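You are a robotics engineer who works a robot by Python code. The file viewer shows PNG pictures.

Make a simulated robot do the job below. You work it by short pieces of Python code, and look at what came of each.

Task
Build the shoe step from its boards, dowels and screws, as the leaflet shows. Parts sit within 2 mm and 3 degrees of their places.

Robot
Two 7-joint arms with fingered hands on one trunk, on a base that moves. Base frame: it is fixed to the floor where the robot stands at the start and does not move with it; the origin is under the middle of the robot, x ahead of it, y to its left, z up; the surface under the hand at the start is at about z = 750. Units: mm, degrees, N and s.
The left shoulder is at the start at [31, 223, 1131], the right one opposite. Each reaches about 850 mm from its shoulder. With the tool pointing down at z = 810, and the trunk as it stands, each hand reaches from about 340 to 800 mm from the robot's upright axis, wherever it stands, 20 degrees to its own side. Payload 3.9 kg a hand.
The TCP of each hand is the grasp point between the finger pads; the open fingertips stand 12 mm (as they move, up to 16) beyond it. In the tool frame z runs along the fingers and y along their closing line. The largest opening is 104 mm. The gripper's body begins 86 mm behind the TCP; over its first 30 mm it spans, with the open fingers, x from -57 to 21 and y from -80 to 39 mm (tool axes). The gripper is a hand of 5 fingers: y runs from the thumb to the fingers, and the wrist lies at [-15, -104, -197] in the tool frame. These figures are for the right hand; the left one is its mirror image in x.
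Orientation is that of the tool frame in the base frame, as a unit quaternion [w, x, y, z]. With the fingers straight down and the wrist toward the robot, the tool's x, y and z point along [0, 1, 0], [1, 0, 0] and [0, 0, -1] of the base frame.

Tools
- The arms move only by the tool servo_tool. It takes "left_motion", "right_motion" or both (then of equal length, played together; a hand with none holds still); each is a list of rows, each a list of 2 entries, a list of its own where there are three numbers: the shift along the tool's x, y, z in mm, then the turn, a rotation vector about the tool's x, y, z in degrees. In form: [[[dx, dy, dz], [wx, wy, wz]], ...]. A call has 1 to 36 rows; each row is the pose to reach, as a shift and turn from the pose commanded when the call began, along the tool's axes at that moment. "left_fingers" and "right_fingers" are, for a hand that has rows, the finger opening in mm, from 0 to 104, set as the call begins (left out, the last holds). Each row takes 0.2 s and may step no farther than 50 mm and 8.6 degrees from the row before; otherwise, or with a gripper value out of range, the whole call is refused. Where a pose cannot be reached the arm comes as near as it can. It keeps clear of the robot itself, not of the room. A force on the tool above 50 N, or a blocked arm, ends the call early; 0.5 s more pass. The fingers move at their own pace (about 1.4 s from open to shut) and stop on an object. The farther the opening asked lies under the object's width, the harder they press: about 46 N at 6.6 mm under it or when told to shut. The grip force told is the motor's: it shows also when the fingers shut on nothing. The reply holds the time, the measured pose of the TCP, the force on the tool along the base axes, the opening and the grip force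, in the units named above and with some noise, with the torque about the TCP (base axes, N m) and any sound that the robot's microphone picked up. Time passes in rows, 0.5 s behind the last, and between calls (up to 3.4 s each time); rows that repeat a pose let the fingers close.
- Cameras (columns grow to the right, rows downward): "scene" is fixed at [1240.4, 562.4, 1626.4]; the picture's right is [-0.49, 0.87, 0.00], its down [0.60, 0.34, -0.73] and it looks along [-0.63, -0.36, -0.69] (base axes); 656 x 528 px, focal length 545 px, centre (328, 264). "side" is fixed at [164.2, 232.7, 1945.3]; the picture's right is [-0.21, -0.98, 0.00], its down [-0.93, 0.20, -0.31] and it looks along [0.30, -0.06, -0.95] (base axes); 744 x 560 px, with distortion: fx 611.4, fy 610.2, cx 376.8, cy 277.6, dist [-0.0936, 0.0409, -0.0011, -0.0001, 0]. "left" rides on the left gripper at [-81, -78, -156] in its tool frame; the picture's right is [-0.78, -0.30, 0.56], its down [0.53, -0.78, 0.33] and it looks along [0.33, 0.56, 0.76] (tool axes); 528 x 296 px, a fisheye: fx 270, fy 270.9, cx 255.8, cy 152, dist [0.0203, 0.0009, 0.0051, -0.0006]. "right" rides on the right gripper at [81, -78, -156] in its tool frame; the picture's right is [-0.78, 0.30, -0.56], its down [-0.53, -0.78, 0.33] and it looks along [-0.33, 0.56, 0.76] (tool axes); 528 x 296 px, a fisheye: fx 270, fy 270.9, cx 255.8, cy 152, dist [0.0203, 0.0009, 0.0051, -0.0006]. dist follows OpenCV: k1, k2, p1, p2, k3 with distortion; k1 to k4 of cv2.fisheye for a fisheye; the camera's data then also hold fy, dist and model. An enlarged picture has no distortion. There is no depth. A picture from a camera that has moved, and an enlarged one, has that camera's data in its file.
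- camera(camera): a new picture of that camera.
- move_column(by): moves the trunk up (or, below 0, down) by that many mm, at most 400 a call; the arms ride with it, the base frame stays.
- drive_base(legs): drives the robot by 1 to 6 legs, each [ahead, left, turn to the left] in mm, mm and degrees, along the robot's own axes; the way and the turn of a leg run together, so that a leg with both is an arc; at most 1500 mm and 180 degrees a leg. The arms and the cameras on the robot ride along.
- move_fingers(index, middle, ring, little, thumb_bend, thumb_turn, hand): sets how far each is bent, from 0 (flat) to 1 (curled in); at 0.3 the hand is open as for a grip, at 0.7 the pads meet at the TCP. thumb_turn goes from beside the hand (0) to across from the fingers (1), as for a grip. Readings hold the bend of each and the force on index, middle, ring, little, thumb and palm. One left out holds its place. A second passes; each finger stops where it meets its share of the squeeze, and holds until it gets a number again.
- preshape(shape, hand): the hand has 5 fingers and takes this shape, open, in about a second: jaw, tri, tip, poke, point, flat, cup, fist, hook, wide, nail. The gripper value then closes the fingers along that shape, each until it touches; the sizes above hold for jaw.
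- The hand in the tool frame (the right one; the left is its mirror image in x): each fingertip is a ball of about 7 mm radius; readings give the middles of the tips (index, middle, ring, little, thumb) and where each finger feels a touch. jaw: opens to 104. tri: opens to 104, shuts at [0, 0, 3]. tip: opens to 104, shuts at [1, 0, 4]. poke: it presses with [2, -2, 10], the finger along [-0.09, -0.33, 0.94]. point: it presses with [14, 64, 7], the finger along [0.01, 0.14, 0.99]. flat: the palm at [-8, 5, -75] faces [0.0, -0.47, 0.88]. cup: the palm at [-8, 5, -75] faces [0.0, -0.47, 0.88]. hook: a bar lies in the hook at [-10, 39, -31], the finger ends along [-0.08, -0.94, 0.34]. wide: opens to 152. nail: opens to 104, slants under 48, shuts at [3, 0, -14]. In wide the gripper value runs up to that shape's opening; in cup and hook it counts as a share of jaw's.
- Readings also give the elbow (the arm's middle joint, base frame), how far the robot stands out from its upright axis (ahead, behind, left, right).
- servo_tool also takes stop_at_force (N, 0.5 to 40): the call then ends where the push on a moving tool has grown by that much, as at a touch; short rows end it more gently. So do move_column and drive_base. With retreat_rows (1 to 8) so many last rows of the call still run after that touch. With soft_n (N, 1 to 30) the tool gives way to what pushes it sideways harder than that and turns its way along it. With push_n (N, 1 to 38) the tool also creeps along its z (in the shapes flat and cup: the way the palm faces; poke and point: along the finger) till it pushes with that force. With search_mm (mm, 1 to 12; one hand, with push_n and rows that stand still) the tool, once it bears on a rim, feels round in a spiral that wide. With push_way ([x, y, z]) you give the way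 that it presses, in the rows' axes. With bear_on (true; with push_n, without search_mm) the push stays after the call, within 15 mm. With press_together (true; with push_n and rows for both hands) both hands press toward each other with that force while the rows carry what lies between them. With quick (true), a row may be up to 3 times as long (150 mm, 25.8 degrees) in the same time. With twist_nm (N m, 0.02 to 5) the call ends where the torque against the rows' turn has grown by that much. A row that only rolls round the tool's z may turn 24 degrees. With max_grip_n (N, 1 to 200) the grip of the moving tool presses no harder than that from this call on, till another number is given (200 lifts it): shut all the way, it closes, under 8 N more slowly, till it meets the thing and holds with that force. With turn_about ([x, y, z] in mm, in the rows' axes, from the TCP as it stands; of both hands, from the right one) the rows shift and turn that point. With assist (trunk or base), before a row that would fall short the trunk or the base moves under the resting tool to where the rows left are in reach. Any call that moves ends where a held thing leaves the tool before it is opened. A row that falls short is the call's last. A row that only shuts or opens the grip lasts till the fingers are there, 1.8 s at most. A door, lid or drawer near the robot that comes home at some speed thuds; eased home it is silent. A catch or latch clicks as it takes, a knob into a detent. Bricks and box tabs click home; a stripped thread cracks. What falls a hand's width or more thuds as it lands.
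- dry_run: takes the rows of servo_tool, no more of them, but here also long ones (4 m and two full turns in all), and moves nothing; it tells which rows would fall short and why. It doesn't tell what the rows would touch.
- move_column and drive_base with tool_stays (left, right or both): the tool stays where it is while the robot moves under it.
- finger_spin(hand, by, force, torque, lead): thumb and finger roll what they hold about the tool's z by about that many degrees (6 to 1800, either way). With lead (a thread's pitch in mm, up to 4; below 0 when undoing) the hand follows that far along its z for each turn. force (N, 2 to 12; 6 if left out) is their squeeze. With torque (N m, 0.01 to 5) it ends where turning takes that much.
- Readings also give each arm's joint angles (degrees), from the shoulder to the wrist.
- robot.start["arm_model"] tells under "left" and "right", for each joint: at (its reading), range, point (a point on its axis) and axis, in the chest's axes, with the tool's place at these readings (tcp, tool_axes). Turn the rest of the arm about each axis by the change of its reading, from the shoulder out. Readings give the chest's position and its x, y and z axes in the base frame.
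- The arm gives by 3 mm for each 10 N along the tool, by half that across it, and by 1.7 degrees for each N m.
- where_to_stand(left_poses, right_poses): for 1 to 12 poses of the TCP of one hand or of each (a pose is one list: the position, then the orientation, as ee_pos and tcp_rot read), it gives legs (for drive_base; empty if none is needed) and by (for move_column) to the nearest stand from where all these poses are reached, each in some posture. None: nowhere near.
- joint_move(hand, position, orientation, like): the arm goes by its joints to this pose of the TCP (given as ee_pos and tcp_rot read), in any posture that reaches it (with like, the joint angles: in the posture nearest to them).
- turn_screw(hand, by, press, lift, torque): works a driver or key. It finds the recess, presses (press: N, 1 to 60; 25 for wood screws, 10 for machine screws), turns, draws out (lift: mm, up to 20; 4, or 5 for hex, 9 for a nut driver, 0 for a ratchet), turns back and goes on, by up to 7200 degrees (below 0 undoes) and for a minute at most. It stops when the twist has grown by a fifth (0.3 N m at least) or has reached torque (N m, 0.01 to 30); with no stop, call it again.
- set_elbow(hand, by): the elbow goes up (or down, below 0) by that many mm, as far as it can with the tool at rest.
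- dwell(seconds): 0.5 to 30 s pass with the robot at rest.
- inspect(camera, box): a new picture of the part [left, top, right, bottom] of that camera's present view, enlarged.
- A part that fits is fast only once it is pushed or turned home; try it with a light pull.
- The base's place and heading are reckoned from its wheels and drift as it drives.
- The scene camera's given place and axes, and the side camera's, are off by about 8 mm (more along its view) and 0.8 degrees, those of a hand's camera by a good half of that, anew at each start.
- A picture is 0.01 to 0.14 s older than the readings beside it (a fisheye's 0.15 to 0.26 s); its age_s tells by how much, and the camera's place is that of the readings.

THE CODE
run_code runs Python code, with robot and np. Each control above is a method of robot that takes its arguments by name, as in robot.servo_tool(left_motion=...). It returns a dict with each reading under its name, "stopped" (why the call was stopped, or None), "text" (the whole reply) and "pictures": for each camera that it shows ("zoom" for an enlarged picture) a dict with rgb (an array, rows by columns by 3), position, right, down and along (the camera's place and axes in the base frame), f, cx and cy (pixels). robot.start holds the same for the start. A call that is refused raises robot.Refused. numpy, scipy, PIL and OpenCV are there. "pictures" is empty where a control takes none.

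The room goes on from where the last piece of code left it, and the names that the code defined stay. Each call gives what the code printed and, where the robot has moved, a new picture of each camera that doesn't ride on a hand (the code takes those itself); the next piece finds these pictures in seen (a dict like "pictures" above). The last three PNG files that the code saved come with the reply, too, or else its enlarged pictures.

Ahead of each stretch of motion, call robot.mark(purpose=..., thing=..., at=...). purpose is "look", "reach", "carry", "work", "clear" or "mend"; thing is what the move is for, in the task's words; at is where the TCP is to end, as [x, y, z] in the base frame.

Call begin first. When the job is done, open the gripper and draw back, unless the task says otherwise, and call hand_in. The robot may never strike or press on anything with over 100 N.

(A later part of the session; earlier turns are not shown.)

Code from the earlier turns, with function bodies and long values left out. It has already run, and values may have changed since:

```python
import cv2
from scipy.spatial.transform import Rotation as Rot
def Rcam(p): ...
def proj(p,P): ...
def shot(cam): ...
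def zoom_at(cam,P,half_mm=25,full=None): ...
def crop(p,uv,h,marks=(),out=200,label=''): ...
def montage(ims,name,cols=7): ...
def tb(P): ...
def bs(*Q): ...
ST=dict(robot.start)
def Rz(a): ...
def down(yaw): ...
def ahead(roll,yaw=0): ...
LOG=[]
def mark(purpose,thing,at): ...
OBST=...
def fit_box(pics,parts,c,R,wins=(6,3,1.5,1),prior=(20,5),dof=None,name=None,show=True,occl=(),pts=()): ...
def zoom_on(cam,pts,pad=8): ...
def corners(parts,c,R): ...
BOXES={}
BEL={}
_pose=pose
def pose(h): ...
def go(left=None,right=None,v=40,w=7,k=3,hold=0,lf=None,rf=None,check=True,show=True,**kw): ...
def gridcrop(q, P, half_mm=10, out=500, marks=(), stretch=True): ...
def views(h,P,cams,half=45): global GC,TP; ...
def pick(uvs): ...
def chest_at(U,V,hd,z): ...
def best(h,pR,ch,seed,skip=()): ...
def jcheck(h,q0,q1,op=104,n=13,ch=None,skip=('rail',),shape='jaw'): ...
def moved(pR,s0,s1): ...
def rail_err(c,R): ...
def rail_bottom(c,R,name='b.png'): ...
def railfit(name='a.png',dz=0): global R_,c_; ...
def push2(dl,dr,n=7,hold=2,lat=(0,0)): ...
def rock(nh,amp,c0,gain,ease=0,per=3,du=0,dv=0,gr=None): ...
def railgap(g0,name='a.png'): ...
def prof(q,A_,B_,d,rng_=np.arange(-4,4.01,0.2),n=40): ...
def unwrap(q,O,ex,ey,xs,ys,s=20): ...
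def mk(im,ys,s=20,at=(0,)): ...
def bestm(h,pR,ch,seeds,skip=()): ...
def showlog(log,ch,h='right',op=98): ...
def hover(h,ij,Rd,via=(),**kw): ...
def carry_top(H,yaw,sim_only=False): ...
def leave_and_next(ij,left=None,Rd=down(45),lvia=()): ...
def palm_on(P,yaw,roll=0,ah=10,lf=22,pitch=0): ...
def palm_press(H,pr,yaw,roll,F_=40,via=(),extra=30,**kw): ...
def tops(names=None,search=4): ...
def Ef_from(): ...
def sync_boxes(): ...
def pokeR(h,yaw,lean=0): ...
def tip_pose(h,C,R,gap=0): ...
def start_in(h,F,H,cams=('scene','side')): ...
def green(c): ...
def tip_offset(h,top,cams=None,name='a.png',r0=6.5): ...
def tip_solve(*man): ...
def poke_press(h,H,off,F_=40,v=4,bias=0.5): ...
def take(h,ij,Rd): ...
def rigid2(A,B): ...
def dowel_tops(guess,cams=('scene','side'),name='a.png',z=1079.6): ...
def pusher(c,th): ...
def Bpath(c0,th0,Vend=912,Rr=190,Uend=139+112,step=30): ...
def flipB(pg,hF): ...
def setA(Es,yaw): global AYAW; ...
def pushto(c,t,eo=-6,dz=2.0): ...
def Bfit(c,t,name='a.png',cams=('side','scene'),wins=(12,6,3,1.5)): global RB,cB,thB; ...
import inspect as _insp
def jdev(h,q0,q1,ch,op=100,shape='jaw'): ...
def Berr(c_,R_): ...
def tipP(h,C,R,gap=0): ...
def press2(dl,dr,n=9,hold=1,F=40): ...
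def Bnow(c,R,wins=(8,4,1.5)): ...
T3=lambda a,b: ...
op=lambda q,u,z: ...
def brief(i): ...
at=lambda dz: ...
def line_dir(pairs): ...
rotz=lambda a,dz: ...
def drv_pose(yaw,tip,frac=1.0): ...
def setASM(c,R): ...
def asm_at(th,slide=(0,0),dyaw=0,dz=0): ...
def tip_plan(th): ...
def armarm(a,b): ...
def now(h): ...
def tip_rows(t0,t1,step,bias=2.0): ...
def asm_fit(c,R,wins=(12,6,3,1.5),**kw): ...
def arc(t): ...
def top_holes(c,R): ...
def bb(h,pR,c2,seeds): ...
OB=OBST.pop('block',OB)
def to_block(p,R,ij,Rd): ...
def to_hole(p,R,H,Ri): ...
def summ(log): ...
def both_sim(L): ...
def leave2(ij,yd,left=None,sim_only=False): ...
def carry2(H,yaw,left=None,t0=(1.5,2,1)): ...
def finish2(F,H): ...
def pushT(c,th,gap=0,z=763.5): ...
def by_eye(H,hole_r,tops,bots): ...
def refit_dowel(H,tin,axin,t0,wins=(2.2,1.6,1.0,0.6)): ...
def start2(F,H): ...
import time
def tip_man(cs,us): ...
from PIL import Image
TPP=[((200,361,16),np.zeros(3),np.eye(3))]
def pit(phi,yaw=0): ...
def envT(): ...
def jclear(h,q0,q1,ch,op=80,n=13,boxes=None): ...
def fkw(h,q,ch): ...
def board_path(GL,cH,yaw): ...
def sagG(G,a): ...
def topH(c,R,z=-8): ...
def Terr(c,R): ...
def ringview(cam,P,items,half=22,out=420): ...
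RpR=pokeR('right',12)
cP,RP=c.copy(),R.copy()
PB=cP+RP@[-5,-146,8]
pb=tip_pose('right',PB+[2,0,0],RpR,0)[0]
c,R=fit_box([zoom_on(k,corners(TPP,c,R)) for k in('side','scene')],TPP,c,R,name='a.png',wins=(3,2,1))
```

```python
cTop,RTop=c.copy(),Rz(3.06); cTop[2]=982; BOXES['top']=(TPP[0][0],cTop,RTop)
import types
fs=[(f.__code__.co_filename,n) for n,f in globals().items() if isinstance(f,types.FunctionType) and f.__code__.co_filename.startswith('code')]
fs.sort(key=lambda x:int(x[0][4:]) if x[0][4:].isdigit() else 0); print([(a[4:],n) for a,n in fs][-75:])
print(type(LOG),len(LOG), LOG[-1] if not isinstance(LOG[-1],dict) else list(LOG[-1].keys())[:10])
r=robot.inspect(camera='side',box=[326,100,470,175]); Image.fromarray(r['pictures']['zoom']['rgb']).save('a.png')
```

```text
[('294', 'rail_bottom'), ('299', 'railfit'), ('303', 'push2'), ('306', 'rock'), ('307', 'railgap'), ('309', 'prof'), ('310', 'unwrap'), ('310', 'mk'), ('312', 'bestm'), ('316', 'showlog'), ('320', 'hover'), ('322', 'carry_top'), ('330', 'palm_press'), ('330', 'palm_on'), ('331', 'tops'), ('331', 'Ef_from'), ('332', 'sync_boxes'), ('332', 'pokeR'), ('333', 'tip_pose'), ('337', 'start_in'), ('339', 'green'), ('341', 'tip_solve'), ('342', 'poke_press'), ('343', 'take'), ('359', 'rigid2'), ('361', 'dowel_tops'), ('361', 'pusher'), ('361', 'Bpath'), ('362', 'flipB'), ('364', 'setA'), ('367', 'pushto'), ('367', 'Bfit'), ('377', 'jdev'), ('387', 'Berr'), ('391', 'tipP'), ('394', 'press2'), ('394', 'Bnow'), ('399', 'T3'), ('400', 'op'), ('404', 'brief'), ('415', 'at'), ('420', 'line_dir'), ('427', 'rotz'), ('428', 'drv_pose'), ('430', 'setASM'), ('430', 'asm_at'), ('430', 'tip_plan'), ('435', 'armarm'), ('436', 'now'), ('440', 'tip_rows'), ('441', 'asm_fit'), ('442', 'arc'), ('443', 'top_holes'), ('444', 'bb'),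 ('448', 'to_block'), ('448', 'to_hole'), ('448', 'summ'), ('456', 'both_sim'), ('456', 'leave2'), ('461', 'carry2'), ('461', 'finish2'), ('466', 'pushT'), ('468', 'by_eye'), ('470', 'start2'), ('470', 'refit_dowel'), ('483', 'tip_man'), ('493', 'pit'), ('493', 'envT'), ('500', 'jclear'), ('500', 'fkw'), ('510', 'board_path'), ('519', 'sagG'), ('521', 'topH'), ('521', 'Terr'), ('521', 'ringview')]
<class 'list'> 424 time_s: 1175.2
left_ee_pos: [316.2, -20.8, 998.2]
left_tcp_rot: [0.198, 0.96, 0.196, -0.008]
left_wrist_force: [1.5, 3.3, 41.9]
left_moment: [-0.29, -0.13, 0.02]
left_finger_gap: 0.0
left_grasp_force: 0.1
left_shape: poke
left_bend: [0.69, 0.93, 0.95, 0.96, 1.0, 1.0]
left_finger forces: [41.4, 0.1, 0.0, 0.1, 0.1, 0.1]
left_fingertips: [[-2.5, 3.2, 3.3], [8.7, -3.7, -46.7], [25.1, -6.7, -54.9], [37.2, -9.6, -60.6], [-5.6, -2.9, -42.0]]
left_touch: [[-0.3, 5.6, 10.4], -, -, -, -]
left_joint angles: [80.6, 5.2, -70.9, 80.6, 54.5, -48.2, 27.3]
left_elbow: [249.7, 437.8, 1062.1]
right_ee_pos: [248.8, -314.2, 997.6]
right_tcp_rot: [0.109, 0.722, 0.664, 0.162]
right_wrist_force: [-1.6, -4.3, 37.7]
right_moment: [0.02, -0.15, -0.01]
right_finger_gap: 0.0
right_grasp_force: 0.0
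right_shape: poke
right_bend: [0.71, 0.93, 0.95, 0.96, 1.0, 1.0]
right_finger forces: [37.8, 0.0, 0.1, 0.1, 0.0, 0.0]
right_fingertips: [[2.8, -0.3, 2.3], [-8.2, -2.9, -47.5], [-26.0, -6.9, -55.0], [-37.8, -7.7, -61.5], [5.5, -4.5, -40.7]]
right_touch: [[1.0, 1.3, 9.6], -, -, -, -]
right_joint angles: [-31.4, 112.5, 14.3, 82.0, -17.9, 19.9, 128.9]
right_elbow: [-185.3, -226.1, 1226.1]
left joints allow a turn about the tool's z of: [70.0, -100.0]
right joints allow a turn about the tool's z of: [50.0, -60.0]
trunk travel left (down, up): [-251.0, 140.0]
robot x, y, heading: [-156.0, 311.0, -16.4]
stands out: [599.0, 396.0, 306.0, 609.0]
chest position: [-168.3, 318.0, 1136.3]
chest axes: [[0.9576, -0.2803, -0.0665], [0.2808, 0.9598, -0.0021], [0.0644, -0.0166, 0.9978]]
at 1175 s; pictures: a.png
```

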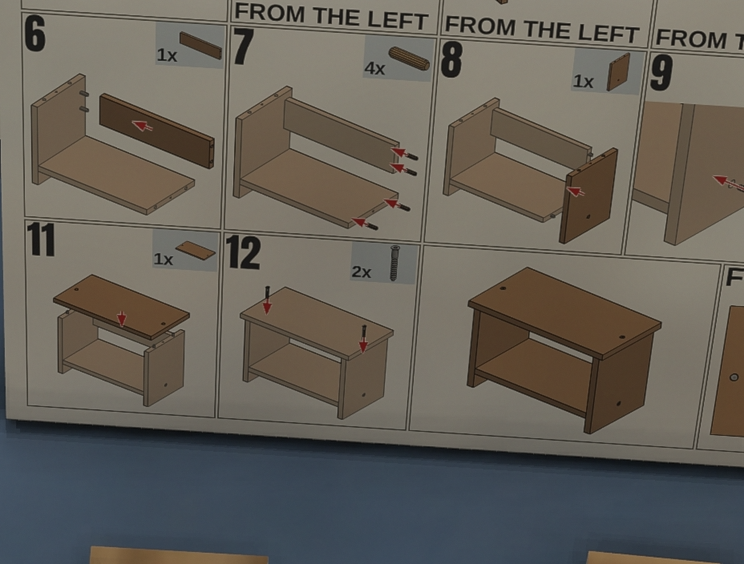

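```python
import re
for i,t in enumerate(LOG):
    for h in('left','right'):
        if h+'_shape: nail' in t:
            g=lambda k:(re.search(h+'_'+k+': (.*)',t) or [0,'-'])[1]
            pos=tb(np.array(eval(g('ee_pos')))); ftp=np.array(eval(g('fingertips'))); qq=eval(g('tcp_rot')); Rm=Rot.from_quat(qq[1:]+qq[:1]).as_matrix()
            print(i,h[0],t.split('\n')[0][8:],pos.round(0),'z',tb(Rm[:,2]).round(2),'x',tb(Rm[:,0]).round(2),'gap',g('finger_gap'),'grip',g('grasp_force'),ftp[0],ftp[4],g('finger forces'),g('wrist_force'))
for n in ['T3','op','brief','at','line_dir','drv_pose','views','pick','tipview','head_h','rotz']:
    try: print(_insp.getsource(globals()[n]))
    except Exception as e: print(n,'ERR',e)
```

```text
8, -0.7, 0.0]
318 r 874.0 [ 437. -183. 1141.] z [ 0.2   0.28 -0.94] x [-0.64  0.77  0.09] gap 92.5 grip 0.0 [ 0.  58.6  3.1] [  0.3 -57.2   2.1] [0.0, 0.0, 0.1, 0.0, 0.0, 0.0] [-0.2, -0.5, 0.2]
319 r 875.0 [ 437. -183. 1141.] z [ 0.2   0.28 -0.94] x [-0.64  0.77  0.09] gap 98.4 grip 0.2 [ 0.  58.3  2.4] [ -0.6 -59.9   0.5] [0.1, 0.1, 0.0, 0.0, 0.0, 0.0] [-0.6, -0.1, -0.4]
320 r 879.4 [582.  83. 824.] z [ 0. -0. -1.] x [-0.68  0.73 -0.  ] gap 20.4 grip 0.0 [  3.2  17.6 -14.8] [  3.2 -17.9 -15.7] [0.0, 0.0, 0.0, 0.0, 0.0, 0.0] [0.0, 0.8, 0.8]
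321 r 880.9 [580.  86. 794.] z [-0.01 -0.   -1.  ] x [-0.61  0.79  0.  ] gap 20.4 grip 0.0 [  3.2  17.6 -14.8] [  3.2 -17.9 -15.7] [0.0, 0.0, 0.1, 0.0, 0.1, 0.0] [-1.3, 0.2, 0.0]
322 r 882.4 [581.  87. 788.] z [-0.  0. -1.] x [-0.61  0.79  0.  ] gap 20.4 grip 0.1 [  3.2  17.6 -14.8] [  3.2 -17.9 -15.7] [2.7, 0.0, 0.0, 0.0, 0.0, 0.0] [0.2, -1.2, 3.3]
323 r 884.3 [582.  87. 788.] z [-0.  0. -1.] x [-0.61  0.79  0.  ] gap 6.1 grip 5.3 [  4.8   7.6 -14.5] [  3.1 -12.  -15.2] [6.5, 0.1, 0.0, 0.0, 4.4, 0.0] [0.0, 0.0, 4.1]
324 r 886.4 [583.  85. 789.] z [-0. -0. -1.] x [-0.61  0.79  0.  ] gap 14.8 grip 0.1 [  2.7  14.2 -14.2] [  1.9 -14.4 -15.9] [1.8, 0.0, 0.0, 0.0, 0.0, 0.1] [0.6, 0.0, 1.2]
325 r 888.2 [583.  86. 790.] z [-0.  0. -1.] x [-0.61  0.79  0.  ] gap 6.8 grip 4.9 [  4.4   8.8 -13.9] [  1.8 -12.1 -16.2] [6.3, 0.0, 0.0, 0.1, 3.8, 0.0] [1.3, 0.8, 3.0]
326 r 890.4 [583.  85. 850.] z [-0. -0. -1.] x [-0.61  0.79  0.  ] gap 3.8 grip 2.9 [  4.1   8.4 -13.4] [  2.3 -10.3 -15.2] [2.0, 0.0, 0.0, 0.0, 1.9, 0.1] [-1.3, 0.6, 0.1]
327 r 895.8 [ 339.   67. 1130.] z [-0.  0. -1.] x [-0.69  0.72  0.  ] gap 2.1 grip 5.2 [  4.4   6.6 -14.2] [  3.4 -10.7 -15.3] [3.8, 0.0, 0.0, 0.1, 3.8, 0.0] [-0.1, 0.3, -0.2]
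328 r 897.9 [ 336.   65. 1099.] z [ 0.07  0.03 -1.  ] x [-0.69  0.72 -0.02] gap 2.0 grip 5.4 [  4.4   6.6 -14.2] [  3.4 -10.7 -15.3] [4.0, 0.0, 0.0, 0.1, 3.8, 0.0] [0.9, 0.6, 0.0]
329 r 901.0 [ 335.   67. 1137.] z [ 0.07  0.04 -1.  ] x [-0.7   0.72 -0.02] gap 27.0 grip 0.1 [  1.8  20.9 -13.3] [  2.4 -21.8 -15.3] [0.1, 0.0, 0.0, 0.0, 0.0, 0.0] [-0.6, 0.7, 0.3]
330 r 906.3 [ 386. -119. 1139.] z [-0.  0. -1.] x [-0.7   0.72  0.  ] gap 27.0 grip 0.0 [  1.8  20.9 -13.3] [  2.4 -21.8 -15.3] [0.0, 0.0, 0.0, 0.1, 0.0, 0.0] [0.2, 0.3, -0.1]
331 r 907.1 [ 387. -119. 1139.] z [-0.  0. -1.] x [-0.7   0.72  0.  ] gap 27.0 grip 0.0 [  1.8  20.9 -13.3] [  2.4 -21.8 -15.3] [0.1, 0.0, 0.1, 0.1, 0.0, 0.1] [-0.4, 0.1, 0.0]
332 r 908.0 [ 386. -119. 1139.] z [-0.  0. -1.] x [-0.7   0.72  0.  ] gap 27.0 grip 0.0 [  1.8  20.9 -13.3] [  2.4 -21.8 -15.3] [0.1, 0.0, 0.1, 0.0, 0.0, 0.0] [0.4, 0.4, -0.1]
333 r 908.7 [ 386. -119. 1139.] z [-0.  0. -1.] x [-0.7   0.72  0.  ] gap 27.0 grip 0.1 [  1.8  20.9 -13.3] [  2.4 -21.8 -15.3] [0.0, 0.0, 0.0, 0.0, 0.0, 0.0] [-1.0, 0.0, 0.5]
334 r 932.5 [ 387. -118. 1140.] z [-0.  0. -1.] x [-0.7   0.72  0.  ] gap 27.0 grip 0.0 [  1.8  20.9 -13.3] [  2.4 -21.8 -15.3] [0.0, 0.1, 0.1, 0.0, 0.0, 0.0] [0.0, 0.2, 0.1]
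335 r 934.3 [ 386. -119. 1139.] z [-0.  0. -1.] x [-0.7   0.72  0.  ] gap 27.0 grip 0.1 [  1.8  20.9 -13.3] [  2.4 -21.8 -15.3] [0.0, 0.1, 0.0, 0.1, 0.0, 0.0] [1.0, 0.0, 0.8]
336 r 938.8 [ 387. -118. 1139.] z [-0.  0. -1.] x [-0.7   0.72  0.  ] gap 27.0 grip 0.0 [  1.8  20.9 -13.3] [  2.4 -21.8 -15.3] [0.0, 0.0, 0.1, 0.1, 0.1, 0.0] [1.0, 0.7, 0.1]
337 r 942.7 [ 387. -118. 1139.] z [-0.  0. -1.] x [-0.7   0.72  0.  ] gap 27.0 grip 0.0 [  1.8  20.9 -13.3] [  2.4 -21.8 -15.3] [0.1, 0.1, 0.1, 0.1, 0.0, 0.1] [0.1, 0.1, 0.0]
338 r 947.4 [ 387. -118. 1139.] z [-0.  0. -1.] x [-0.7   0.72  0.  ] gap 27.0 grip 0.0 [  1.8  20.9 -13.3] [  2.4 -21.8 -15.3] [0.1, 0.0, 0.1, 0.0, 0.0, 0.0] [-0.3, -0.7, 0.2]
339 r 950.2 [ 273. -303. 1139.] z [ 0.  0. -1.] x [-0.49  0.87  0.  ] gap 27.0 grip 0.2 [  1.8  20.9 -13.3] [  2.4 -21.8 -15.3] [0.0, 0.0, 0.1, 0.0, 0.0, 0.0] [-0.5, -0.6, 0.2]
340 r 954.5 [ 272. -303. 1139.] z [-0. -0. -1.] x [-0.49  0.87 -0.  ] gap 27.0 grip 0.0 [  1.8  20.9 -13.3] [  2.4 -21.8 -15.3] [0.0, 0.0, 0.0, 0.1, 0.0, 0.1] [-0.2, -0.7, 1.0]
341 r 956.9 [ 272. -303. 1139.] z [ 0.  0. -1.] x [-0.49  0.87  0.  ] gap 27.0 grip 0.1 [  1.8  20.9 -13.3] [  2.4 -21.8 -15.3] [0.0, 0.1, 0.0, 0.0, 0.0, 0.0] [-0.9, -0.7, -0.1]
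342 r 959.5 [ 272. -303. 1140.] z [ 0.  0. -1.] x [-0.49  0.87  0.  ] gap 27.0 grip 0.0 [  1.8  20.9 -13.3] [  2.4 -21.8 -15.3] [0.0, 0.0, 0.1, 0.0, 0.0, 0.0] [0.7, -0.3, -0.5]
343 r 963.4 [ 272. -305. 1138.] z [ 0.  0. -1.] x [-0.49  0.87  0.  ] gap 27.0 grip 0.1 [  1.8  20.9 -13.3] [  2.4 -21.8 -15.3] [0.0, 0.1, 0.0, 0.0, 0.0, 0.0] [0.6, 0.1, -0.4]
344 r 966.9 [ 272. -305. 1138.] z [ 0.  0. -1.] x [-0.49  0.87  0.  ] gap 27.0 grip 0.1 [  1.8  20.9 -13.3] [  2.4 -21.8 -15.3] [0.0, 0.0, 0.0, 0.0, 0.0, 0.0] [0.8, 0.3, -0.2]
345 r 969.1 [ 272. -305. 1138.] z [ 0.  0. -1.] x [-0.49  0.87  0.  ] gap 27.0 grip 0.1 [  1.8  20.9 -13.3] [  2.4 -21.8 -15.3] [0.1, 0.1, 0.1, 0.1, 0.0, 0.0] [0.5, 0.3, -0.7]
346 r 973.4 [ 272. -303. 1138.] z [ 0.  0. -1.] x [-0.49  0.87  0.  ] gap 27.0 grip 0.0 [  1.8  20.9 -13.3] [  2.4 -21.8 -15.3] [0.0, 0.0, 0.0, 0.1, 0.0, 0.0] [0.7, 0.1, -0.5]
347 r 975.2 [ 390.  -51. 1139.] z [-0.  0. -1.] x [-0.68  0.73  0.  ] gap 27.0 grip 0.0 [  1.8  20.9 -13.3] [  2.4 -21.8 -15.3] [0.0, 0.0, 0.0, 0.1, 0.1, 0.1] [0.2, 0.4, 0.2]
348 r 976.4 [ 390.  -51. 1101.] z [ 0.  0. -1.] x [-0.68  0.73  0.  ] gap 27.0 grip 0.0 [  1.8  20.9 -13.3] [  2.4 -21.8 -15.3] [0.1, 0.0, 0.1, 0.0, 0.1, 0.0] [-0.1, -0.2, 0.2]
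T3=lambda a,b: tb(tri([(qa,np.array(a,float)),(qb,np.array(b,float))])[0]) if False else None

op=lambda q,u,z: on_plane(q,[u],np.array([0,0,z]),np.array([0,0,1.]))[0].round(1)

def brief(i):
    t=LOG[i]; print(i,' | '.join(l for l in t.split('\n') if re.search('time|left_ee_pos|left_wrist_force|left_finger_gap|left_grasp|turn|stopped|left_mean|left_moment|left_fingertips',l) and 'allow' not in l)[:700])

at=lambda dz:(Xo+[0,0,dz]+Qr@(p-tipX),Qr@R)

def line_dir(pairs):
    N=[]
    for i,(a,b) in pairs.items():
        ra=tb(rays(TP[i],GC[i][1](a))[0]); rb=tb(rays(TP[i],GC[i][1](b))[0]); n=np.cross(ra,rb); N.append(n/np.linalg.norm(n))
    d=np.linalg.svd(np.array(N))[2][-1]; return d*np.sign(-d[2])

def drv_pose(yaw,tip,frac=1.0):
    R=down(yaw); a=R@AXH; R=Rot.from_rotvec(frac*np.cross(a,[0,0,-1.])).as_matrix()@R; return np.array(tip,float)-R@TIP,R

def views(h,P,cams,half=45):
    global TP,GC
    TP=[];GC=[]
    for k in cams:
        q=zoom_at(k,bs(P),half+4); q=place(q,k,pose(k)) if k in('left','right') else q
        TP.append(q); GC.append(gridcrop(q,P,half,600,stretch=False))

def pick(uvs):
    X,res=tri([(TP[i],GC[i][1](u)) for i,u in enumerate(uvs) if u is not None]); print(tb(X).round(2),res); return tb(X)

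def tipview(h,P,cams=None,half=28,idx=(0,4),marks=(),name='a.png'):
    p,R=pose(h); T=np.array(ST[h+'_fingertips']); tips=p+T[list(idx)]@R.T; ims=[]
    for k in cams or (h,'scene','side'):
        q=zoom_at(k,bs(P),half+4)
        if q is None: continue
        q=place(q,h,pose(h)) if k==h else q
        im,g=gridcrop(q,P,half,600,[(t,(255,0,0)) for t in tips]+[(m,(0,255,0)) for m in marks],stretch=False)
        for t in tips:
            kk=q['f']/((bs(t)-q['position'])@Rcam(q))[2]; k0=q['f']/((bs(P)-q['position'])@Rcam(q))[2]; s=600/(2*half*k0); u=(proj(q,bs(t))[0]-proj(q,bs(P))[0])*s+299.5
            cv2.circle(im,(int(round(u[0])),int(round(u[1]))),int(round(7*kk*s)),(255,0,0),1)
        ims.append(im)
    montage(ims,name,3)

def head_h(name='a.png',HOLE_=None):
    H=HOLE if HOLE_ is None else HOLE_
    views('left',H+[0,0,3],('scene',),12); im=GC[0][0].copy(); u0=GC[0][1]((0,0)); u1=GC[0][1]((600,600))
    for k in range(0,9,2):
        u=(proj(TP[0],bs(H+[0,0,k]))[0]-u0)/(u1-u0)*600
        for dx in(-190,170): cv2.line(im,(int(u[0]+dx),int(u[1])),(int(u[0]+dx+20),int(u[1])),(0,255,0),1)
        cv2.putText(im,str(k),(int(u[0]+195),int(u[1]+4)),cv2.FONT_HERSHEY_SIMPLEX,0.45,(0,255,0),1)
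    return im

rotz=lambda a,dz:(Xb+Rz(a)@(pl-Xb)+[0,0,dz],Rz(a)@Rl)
at 1175 s; pictures: none, as the robot has not moved
```

```python
last=None
for i,t in enumerate(LOG[:318]):
    for h in('left','right'):
        if h+'_shape: nail' in t:
            g=lambda k:(re.search(h+'_'+k+': (.*)',t) or [0,'-'])[1]
            pos=tb(np.array(eval(g('ee_pos')))); ftp=np.array(eval(g('fingertips'))); qq=eval(g('tcp_rot')); Rm=Rot.from_quat(qq[1:]+qq[:1]).as_matrix()
            key=(h,g('finger_gap'),tuple((pos/4).round()))
            if key==last: continue
            last=key
            print(i,h[0],t.split('\n')[0][8:],pos.round(0),'z',tb(Rm[:,2]).round(2),'x',tb(Rm[:,0]).round(2),'gap',g('finger_gap'),'grip',g('grasp_force'),ftp[0],ftp[4])
t=LOG[327]; print(re.search('right_fingertips: (.*)',t)[1],re.search('right_bend: (.*)',t)[1],re.search('right_touch: (.*)',t))
for i in range(323,330): print(i,[l for l in LOG[i].split('\n') if 'right_touch' in l or 'sound' in l or 'stopped' in l])
```

```text
138 r 402.6 [607.  24. 855.] z [-0. -0. -1.] x [-0.66  0.75 -0.  ] gap 96.0 grip 0.0 [-0.3 52.5  3.7] [  0.  -54.9   2.7]
139 r 405.5 [635.  54. 825.] z [ 0.   -0.01 -1.  ] x [-0.7   0.71 -0.  ] gap 20.4 grip 0.0 [  2.7  17.2 -14.2] [  2.1 -19.  -14.7]
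140 r 407.0 [638.  55. 794.] z [ 0.1   0.   -0.99] x [-0.69  0.72 -0.07] gap 20.4 grip 0.1 [  3.6  17.6 -14.1] [  2.1 -19.  -14.7]
141 r 408.6 [638.  53. 790.] z [ 0.1   0.   -0.99] x [-0.69  0.72 -0.07] gap 20.9 grip 0.0 [  3.6  17.6 -14.1] [  2.1 -19.  -14.7]
142 r 412.2 [638.  54. 790.] z [ 0.1   0.   -0.99] x [-0.69  0.72 -0.07] gap 4.4 grip 4.0 [  3.8   6.4 -13.8] [  3.3 -10.7 -16.3]
143 r 414.8 [638.  52. 844.] z [ 0.1   0.   -0.99] x [-0.69  0.72 -0.07] gap 3.7 grip 2.9 [  3.8   6.4 -13.8] [  1.8 -11.1 -15.5]
144 r 421.1 [ 437.  219. 1113.] z [ 0.07  0.07 -0.99] x [-0.99  0.09 -0.07] gap 2.4 grip 2.9 [  4.3   7.4 -12.4] [  2.4 -11.3 -15.2]
145 r 422.6 [ 441.  220. 1099.] z [ 0.07  0.07 -0.99] x [-0.99  0.09 -0.07] gap 2.3 grip 3.4 [  4.3   7.  -13.9] [  2.4 -11.3 -15.2]
146 r 424.9 [ 437.  220. 1085.] z [ 0.07  0.07 -0.99] x [-0.99  0.09 -0.07] gap 2.2 grip 2.9 [  4.    6.9 -12.7] [  1.6 -10.8 -15.7]
147 r 426.0 [ 437.  220. 1083.] z [ 0.07  0.07 -0.99] x [-0.99  0.09 -0.07] gap 23.7 grip 0.1 [  3.5  19.8 -13.4] [  1.9 -19.7 -15. ]
148 r 429.9 [ 470.    1. 1061.] z [ 0.12  0.99 -0.  ] x [-0.99  0.12 -0.  ] gap 39.8 grip 0.2 [  1.9  26.9 -12.9] [  0.8 -27.9 -15.3]
[[4.4, 6.6, -14.2], [-9.0, -2.6, -56.3], [-24.9, -4.9, -64.0], [-36.9, -5.8, -68.9], [3.4, -10.7, -15.3]] [0.76, 0.99, 1.0, 1.0, 0.5, 1.0] <re.Match object; span=(967, 1028), match='right_touch: [[4.1, 1.8, -14.5], -, -, -, [3.3, ->
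323 ['right_touch: [[3.8, 7.8, -11.6], -, -, -, [0.9, -6.7, -14.8]]']
324 ['right_touch: [[5.2, 18.1, -6.6], -, -, -, -]']
325 ['right_touch: [[5.2, 8.3, -11.0], -, -, -, [2.2, -5.3, -16.4]]']
326 ['right_touch: [[4.1, 2.2, -14.9], -, -, -, [3.4, -3.7, -15.9]]']
327 ['right_touch: [[4.1, 1.8, -14.5], -, -, -, [3.3, -5.1, -15.3]]']
328 ['right_touch: [[3.2, 2.0, -13.4], -, -, -, [2.4, -4.9, -15.6]]']
329 []
at 1175 s; pictures: none, as the robot has not moved
```

```python
def sphview(h,S,cams,half=60,out=600,centre=(-18,8,-25),name='a.png',save=True):
    p,R=pose(h) if h in BEL and False else _pose(h); sx=1 if h=='right' else -1; T=lambda v:p+R@np.array([v[0]*sx,v[1],v[2]]); P=T(centre); ims=[]
    for k in cams:
        q=zoom_at(k,bs(P),half+4)
        if q is None: continue
        k0=q['f']/((bs(P)-q['position'])@Rcam(q))[2]; uv=proj(q,bs(P))[0]; s=out/(2*half*k0); im=crop(q,uv,half*k0,[],out,k)
        for v,r_,col in S:
            t=T(v); kk=q['f']/((bs(t)-q['position'])@Rcam(q))[2]; u=(proj(q,bs(t))[0]-uv)*s+out/2-0.5
            cv2.circle(im,(int(round(u[0])),int(round(u[1]))),int(round(r_*kk*s)),col,1)
        ims.append(im)
    if save: montage(ims,name,3)
    return ims
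Y=(255,255,0); C_=(0,255,255); RD=(255,0,0)
KN=[((-10,24,-20),8.5,Y),((-26,23,-25),8,Y),((-41,17,-35),7.5,Y),((-10,-2,-29),7.5,C_),((-25,-4,-36),7.5,C_),((-39,-6,-44),7,C_)]
ims=[]
for h in('left','right'):
    tp=[(np.array(t)*[1 if h=='right' else -1,1,1],7,RD) for t in ST[h+'_fingertips']]
    ims+=sphview(h,KN+tp,('scene',h,'right' if h=='left' else 'left'),save=False)
montage(ims,'a.png',3)
ims=[]
for P_ in ([505,134,754],[588,54,800]):
    for k in('side','scene'):
        q=zoom_at(k,bs(P_),36); ims.append(gridcrop(q,np.array(P_,float),32,600,stretch=False)[0])
montage(ims,'b.png',2)
```

```text
at 1175 s; pictures: a.png, b.png
```

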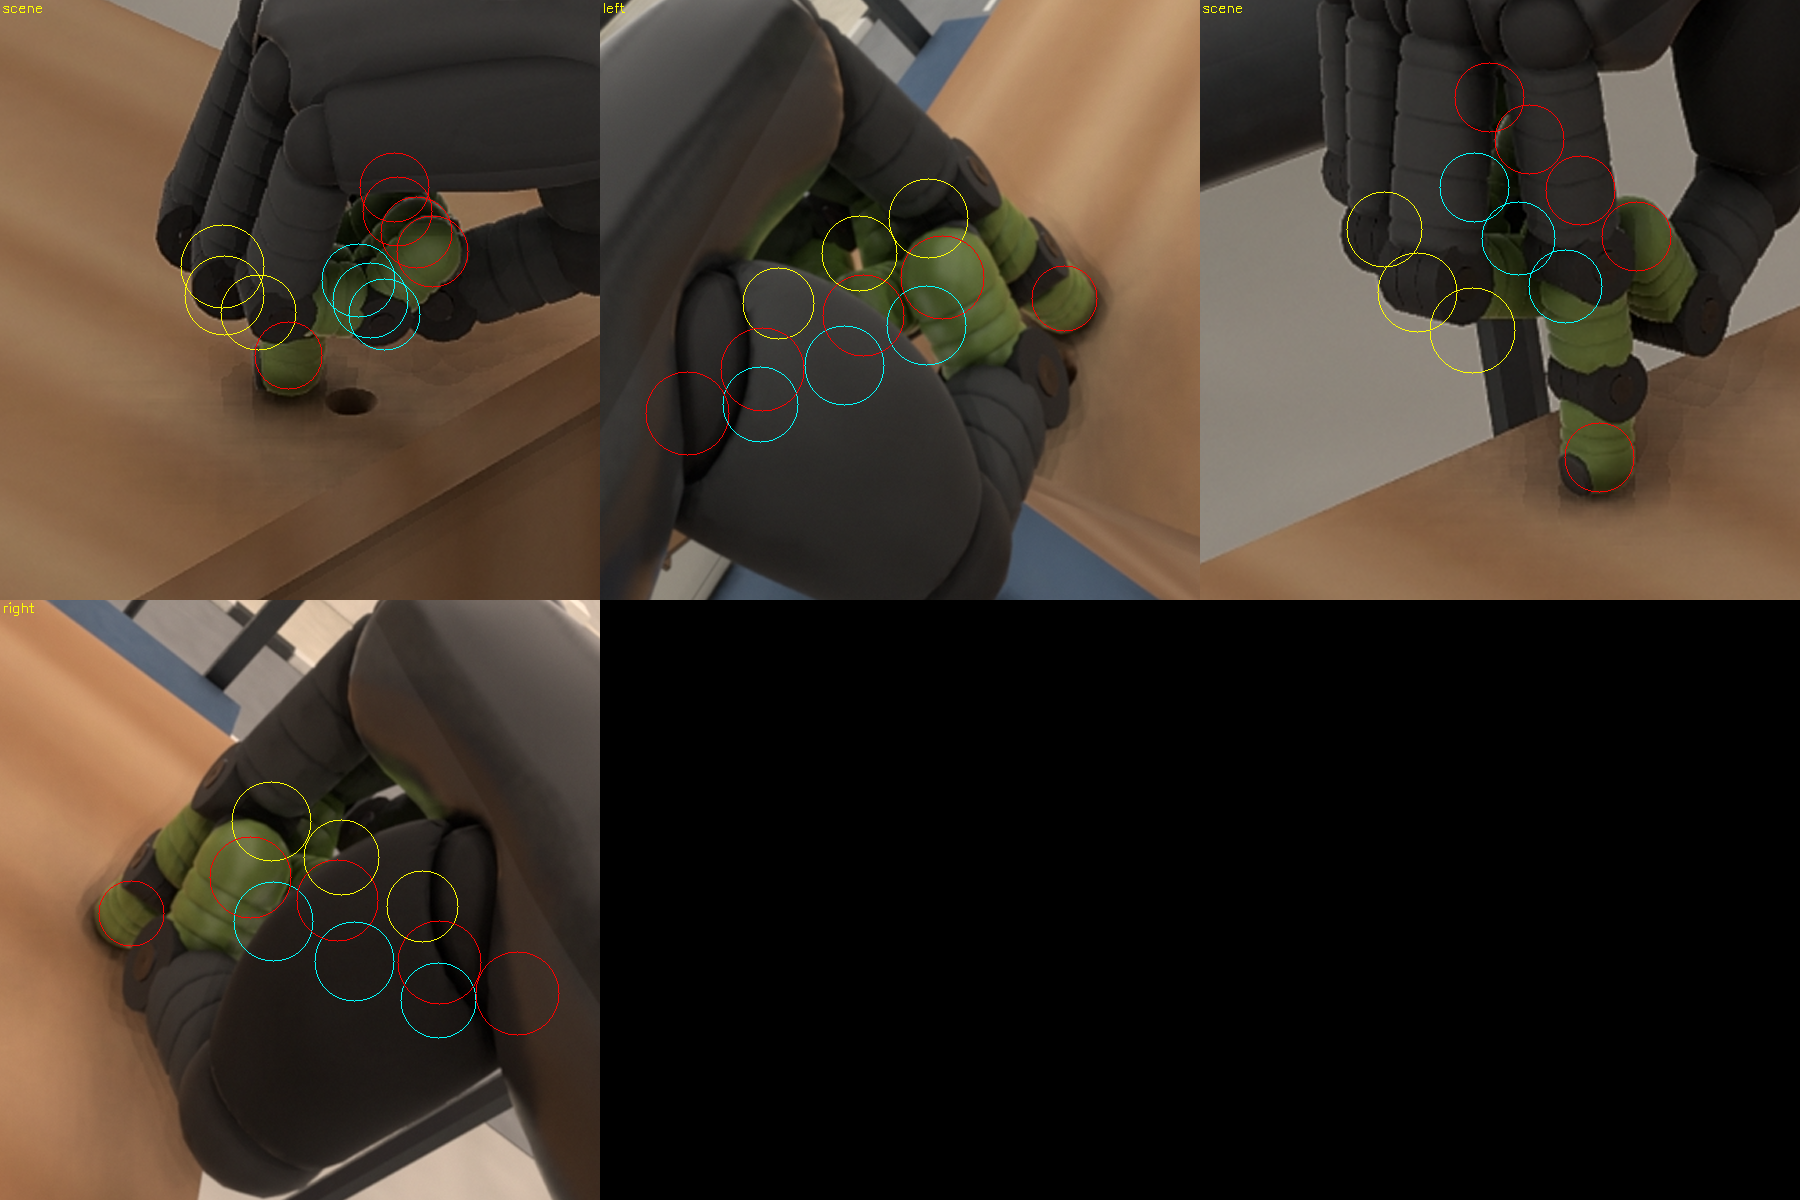

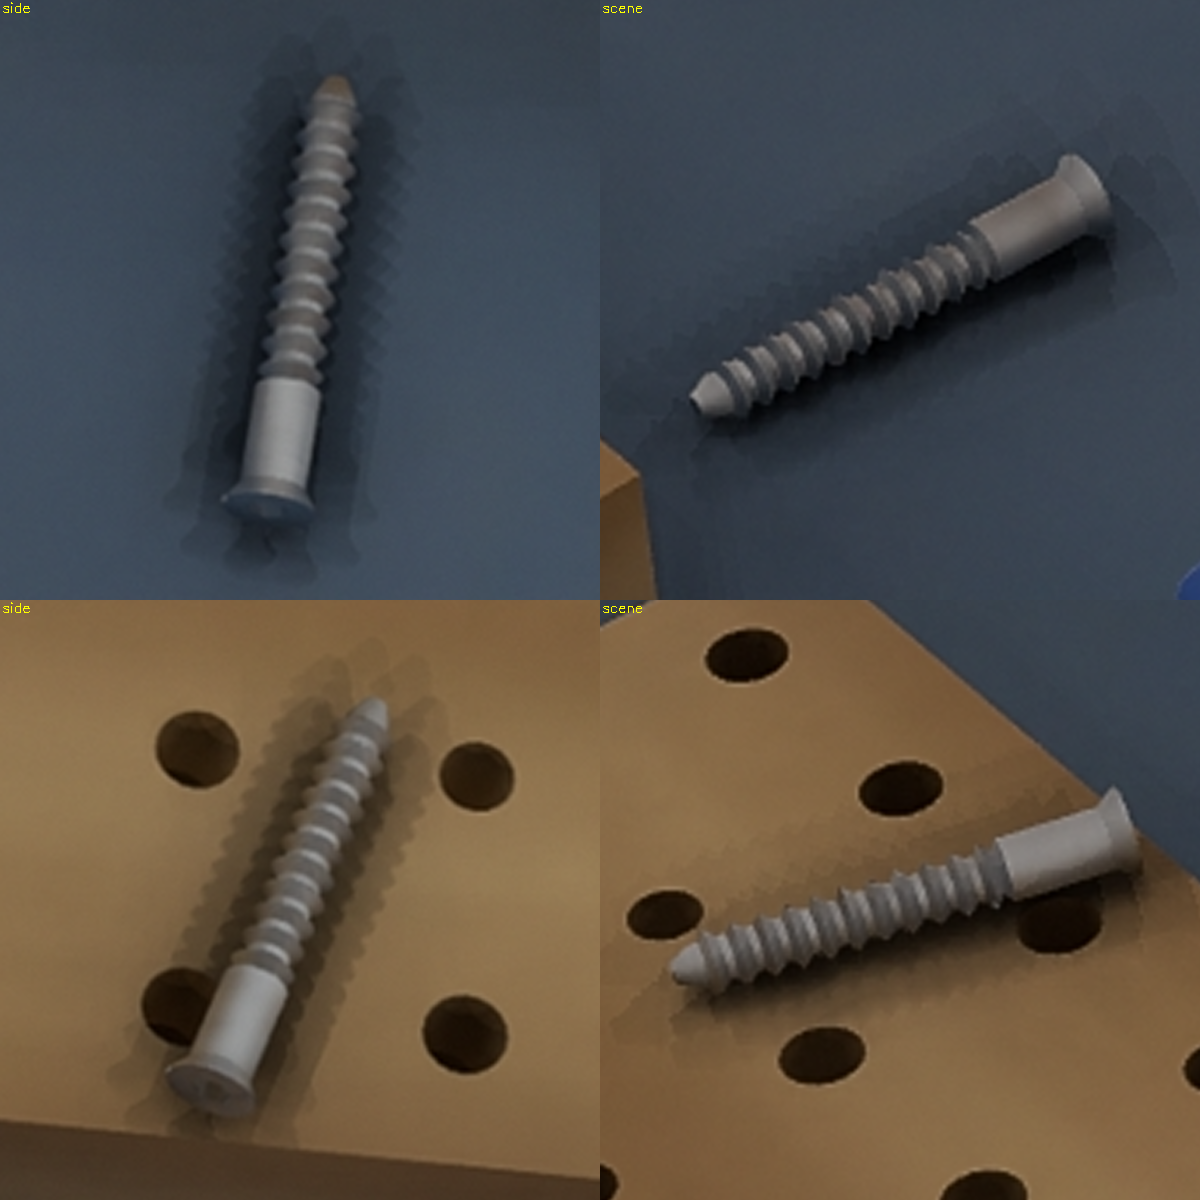

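```python
def screw_at(P_,uvs_head,uvs_tip):
    views('left',np.array(P_,float),('side','scene'),32); a=pick(uvs_head); b=pick(uvs_tip); d=(b-a)/np.linalg.norm(b-a); print('len',np.linalg.norm(b-a).round(1),'dir',np.degrees(np.arctan2(d[1],d[0])).round(1)); return a,b,d
S2=screw_at([505,134,754],[(267,508),(492,194)],[(337,75),(96,403)])
S3=screw_at([588,54,800],[(209,490),(523,230)],[(376,100),(76,374)])
PINCH={'left':np.array([-3.2,-0.5,-15.]),'right':np.array([3.2,-0.5,-15.])}
def pickpose(S,s,surf,al=0,h='left',gap=0):
    a,b,d=S; P=a+s*d; P[2]=surf+7+gap; dr=np.degrees(np.arctan2(d[1],d[0])); sg=1 if h=='left' else -1
    R=down(dr-90*sg)@Rot.from_rotvec([0,np.radians(al*sg),0]).as_matrix(); return P-R@PINCH[h],R
def shake(P,psi,al=0,h='left'):
    sg=1 if h=='left' else -1; R=ahead(-90*sg,psi)@Rot.from_rotvec([0,np.radians(al*sg),0]).as_matrix(); return np.array(P,float)-R@PINCH[h],R
def toppinch(P,yaw,h='right'): R=down(yaw); return np.array(P,float)-R@PINCH[h],R
HT={k:cTop+RTop@[-8,y,8] for k,y in(('A',160),('B',-160))}; print(HT, shake([0,0,0],-60,22)[1].round(2))
OBST['block']=OB
qdn=np.array([70,50,-43,60,97,-94,-69.])
def scan(st,z):
    ch=chest_at(*st,z); out=[]
    for nm,h,pR,sd,sk in [('S3','left',pickpose(S3,28,796.1),qdn,('block',)),('S2t','left',pickpose(S2,9,750,22),qdn,('block',)),('S2','left',pickpose(S2,28,750,0),qdn,('block',)),
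                       ('A','left',shake(HT['A']+[0,0,28],-67,22),np.array([40,40,-40,110,130,-20,-20.]),(('top','hand'),('A','hand'))),
                       ('B','right',toppinch(HT['B']+[0,0,32],15),np.array([91,93,-77,97,111,-65,-29.]),())]:
        b=best(h,pR,ch,sd,sk); out.append((nm,b[0],b[3] if len(b)>1 else None,b[4] if len(b)>1 else None))
    return out
t0=time.time()
for st in [(-40,90,-15),(-40,40,-10),(-20,120,0),(-60,60,-20)]:
    for z in (1135,1220):
        print(st,z); [print('    ',o) for o in scan(st,z)]
print(time.time()-t0)
```

```text
[480.8  137.17 755.5 ] [0.21, 0.21]
[530.54 130.79 754.09] [0.18, 0.18]
len 50.2 dir -7.3
[565.15  63.53 801.34] [0.25, 0.25]
[611.61  46.09 799.62] [0.32, 0.32]
len 49.7 dir -20.6
{'A': array([303.5 ,  83.59, 990.  ]), 'B': array([ 320.58, -235.95,  990.  ])} [[-0.19  0.87  0.46]
 [ 0.32  0.5  -0.8 ]
 [-0.93  0.   -0.37]]
(-40, 90, -15) 1135
     ('S3', -99, None, None)
     ('S2t', 24, (14, 'wrist', 'drv'), [23, -1, 11, 95, 34, -94, -92])
     ('S2', 20, (15, 'fore', 'drv'), [39, 3, 9, 72, 35, -104, -81])
     ('A', -99, None, None)
     ('B', 40, (55, 'hand', 'top'), [124, 68, -109, 123, 87, -57, 28])
(-40, 90, -15) 1220
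     ('S3', -99, None, None)
     ('S2t', 24, (14, 'wrist', 'drv'), [19, 0, 11, 79, 35, -80, -101])
     ('S2', 32, (22, 'fore', 'drv'), [40, -6, 29, 52, 14, -93, -101])
     ('A', -99, None, None)
     ('B', 44, (55, 'hand', 'top'), [110, 66, -116, 121, 73, -46, 32])
(-40, 40, -10) 1135
     ('S3', -99, None, None)
     ('S2t', 24, (14, 'wrist', 'drv'), [25, 8, 3, 92, 44, -91, -90])
     ('S2', 24, (14, 'fore', 'drv'), [41, 9, 0, 67, 45, -102, -82])
     ('A', -99, None, None)
     ('B', 26, (55, 'hand', 'top'), [141, 66, -127, 131, 84, -54, 42])
(-40, 40, -10) 1220
     ('S3', -99, None, None)
     ('S2t', 24, (14, 'wrist', 'drv'), [21, 6, 4, 75, 43, -79, -102])
     ('S2', 32, (22, 'wrist', 'drv'), [42, -1, 20, 45, 22, -92, -102])
     ('A', -99, None, None)
     ('B', 28, (55, 'hand', 'top'), [118, 65, -125, 129, 65, -47, 49])
(-20, 120, 0) 1135
     ('S3', -99, None, None)
     ('S2t', 22, (12, 'fore', 'sdrv'), [29, -9, -7, 84, 31, -88, -90])
     ('S2', 18, (14, 'fore', 'drv'), [47, -13, 1, 57, 27, -98, -85])
     ('A', -99, None, None)
     ('B', 20, (55, 'hand', 'top'), [70, 103, -53, 133, 91, -61, 20])
(-20, 120, 0) 1220
     ('S3', -99, None, None)
     ('S2t', 21, (11, 'fore', 'sdrv'), [27, -8, -6, 66, 33, -74, -100])
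     ('S2', np.float64(20.89538924152007), (12, 'fore', 'drv'), [51, -12, 6, 25, 26, -79, -98])
     ('A', 6, (50, 'wrist', 'top'), [39, 31, -84, 141, 156, 79, -37])
     ('B', 22, (55, 'hand', 'top'), [139, 103, -135, 132, 72, -63, 20])
(-60, 60, -20) 1135
     ('S3', np.float64(6.574376107163552), (25, 'elbow', 'top'), [72, 7, 12, 18, 28, -93, -101])
     ('S2t', 24, (14, 'wrist', 'drv'), [21, 7, 16, 96, 41, -94, -91])
     ('S2', 18, (8, 'fore', 'sdrv'), [36, 16, 5, 73, 49, -101, -78])
     ('A', -99, None, None)
     ('B', 52, (45, 'upper', 'handrail'), [95, 54, -76, 118, 79, -70, 30])
(-60, 60, -20) 1220
     ('S3', -99, None, None)
     ('S2t', 24, (14, 'wrist', 'drv'), [18, 6, 16, 79, 40, -81, -102])
     ('S2', 32, (22, 'wrist', 'drv'), [40, 1, 33, 52, 17, -96, -103])
     ('A', -99, None, None)
     ('B', 56, (55, 'hand', 'top'), [96, 54, -99, 115, 71, -52, 34])
5.402330636978149
at 1175 s; pictures: 4154_zoom.png, 4156_zoom.png, 4158_zoom.png
```

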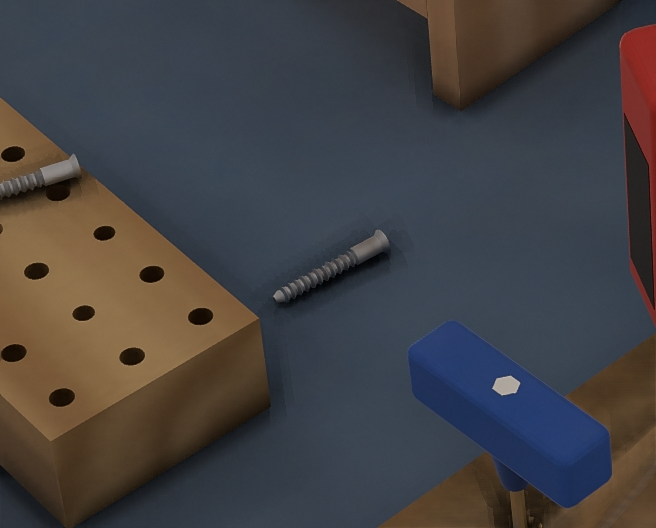

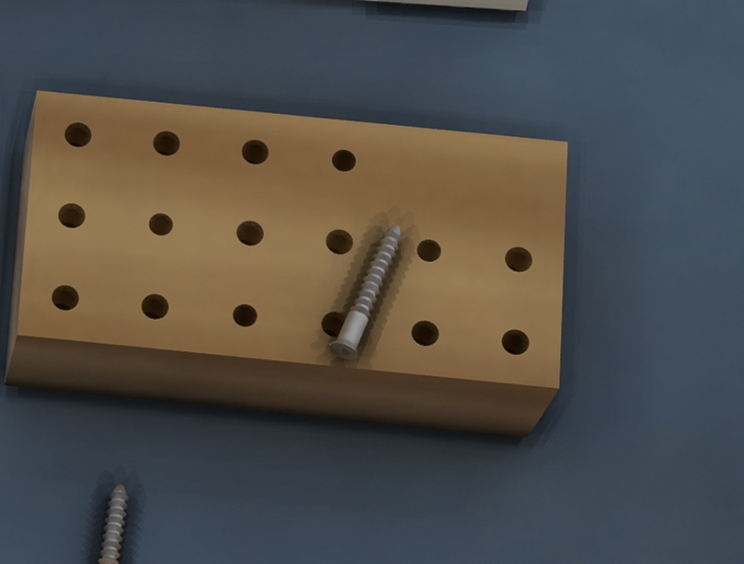

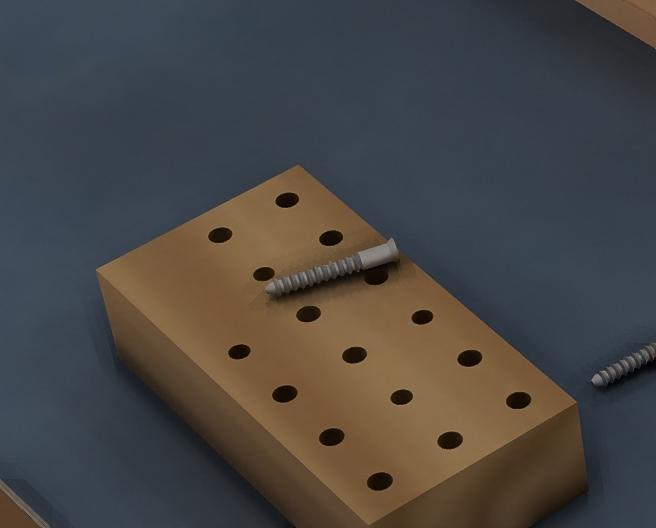

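```python
qd2=np.array([45,10,0,60,45,-95,-85.]); qr2=np.array([100,65,-90,110,85,-60,20.])
def scan(st,z):
    ch=chest_at(*st,z); out=[]
    for nm,h,pRs,sd,sk in [('S3','left',[pickpose(S3,25,796.1)],qd2,('block',)),('S2','left',[pickpose(S2,25,750,0)],qd2,('block',)),
                       ('A','right',[toppinch(HT['A']+[0,0,32],y) for y in(-30,)],np.array([120,20,-90,120,70,-80,100.]),()),
                       ('B','right',[toppinch(HT['B']+[0,0,32],y) for y in(20,)],qr2,())]:
        b=max(best(h,pR,ch,sd,sk) for pR in pRs); out.append((nm,int(b[0]),b[3][1:] if len(b)>1 else None,b[4] if len(b)>1 else None))
    return out
t0=time.time(); RES=[]
for U in(-20,15):
  for V in(60,120):
    for hd in(-15,-28):
      for z in (1135,1190):
        o=scan((U,V,hd),z); RES.append((min(x[1] for x in o),(U,V,hd),z,o))
for r in sorted(RES,key=lambda r:-r[0])[:10]: print(r)
print(time.time()-t0)
q=shot('side'); print(op(q,(552,415),0),op(q,(590,410),400),op(q,(147,385),0))
```

```text
(26, (15, 120, -15), 1190, [('S3', 33, ('elbow', 'sdrv'), [57, -5, 6, 32, 29, -90, -95]), ('S2', 26, ('fore', 'drv'), [28, -8, 16, 76, 23, -101, -88]), ('A', 34, ('hand', 'top'), [129, -5, -108, 127, 86, -81, 143]), ('B', 32, ('hand', 'top'), [129, 79, -128, 127, 87, -49, 14])])
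(23, (-20, 120, -28), 1190, [('S3', 55, ('fore', 'drv'), [73, 31, -94, 43, 129, -61, -87]), ('S2', 23, ('fore', 'sdrv'), [24, 5, 20, 80, 35, -100, -82]), ('A', 30, ('hand', 'top'), [106, -8, -96, 115, 69, -98, 124]), ('B', 65, ('hand', 'top'), [95, 55, -92, 110, 87, -54, 9])])
(23, (15, 120, -28), 1190, [('S3', 49, ('fore', 'drv'), [74, 37, -98, 58, 128, -54, -80]), ('S2', 23, ('fore', 'sdrv'), [18, 2, 20, 89, 34, -102, -81]), ('A', 28, ('hand', 'top'), [109, -8, -96, 121, 73, -98, 131]), ('B', 54, ('hand', 'top'), [103, 60, -101, 117, 89, -50, 10])])
(20, (15, 60, -15), 1190, [('S3', 55, ('fore', 'drv'), [73, 22, -94, 43, 126, -65, -90]), ('S2', 26, ('fore', 'drv'), [25, 4, 10, 79, 37, -102, -85]), ('A', 22, ('hand', 'top'), [113, -11, -97, 117, 81, -100, 142]), ('B', 20, ('hand', 'top'), [129, 70, -129, 134, 78, -47, 33])])
(18, (-20, 60, -15), 1135, [('S3', 49, ('fore', 'drv'), [82, 22, -95, 40, 129, -70, -89]), ('S2', 18, ('fore', 'drv'), [33, 8, 7, 80, 42, -106, -79]), ('A', 28, ('hand', 'top'), [122, -9, -93, 112, 86, -99, 133]), ('B', 32, ('hand', 'top'), [138, 65, -125, 128, 90, -50, 28])])
(16, (-20, 120, -15), 1135, [('S3', 26, ('elbow', 'sdrv'), [67, -4, 6, 28, 30, -94, -93]), ('S2', 16, ('fore', 'drv'), [36, -5, 12, 78, 28, -107, -82]), ('A', 44, ('hand', 'top'), [138, -1, -105, 121, 93, -81, 132]), ('B', 44, ('hand', 'top'), [122, 75, -106, 122, 93, -59, 13])])
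(16, (-20, 120, -28), 1135, [('S3', 36, ('fore', 'drv'), [84, 38, -100, 57, 131, -59, -80]), ('S2', 16, ('fore', 'sdrv'), [26, 8, 17, 91, 40, -107, -73]), ('A', 32, ('hand', 'top'), [119, -7, -91, 114, 80, -97, 122]), ('B', 64, ('hand', 'top'), [104, 56, -89, 111, 93, -60, 9])])
(14, (15, 60, -15), 1135, [('S3', 50, ('fore', 'drv'), [88, 28, -109, 57, 138, -59, -86]), ('S2', 14, ('fore', 'sdrv'), [27, 7, 7, 89, 43, -108, -75]), ('A', 26, ('hand', 'top'), [125, -10, -92, 117, 91, -99, 139]), ('B', 18, ('hand', 'top'), [148, 69, -133, 134, 91, -51, 29])])
(12, (15, 120, -15), 1135, [('S3', 44, ('fore', 'drv'), [87, 19, -109, 50, 139, -59, -83]), ('S2', 12, ('fore', 'sdrv'), [29, 1, 3, 87, 38, -105, -73]), ('A', 34, ('hand', 'top'), [149, -4, -108, 126, 101, -71, 136]), ('B', 32, ('hand', 'top'), [140, 80, -124, 128, 95, -58, 13])])
(12, (15, 120, -28), 1135, [('S3', 36, ('fore', 'drv'), [85, 43, -103, 70, 128, -53, -74]), ('S2', 12, ('elbow', 'table'), [20, 6, 17, 99, 40, -108, -71]), ('A', 32, ('hand', 'top'), [122, -7, -90, 120, 83, -96, 129]), ('B', 52, ('hand', 'top'), [105, 61, -89, 118, 93, -60, 10])])
8.862073421478271
[ 288.1 -278.9    0. ] [ 265.4 -263.8  400. ] [ 299.2 1012.2   -0. ]
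at 1175 s; pictures: none, as the robot has not moved
```

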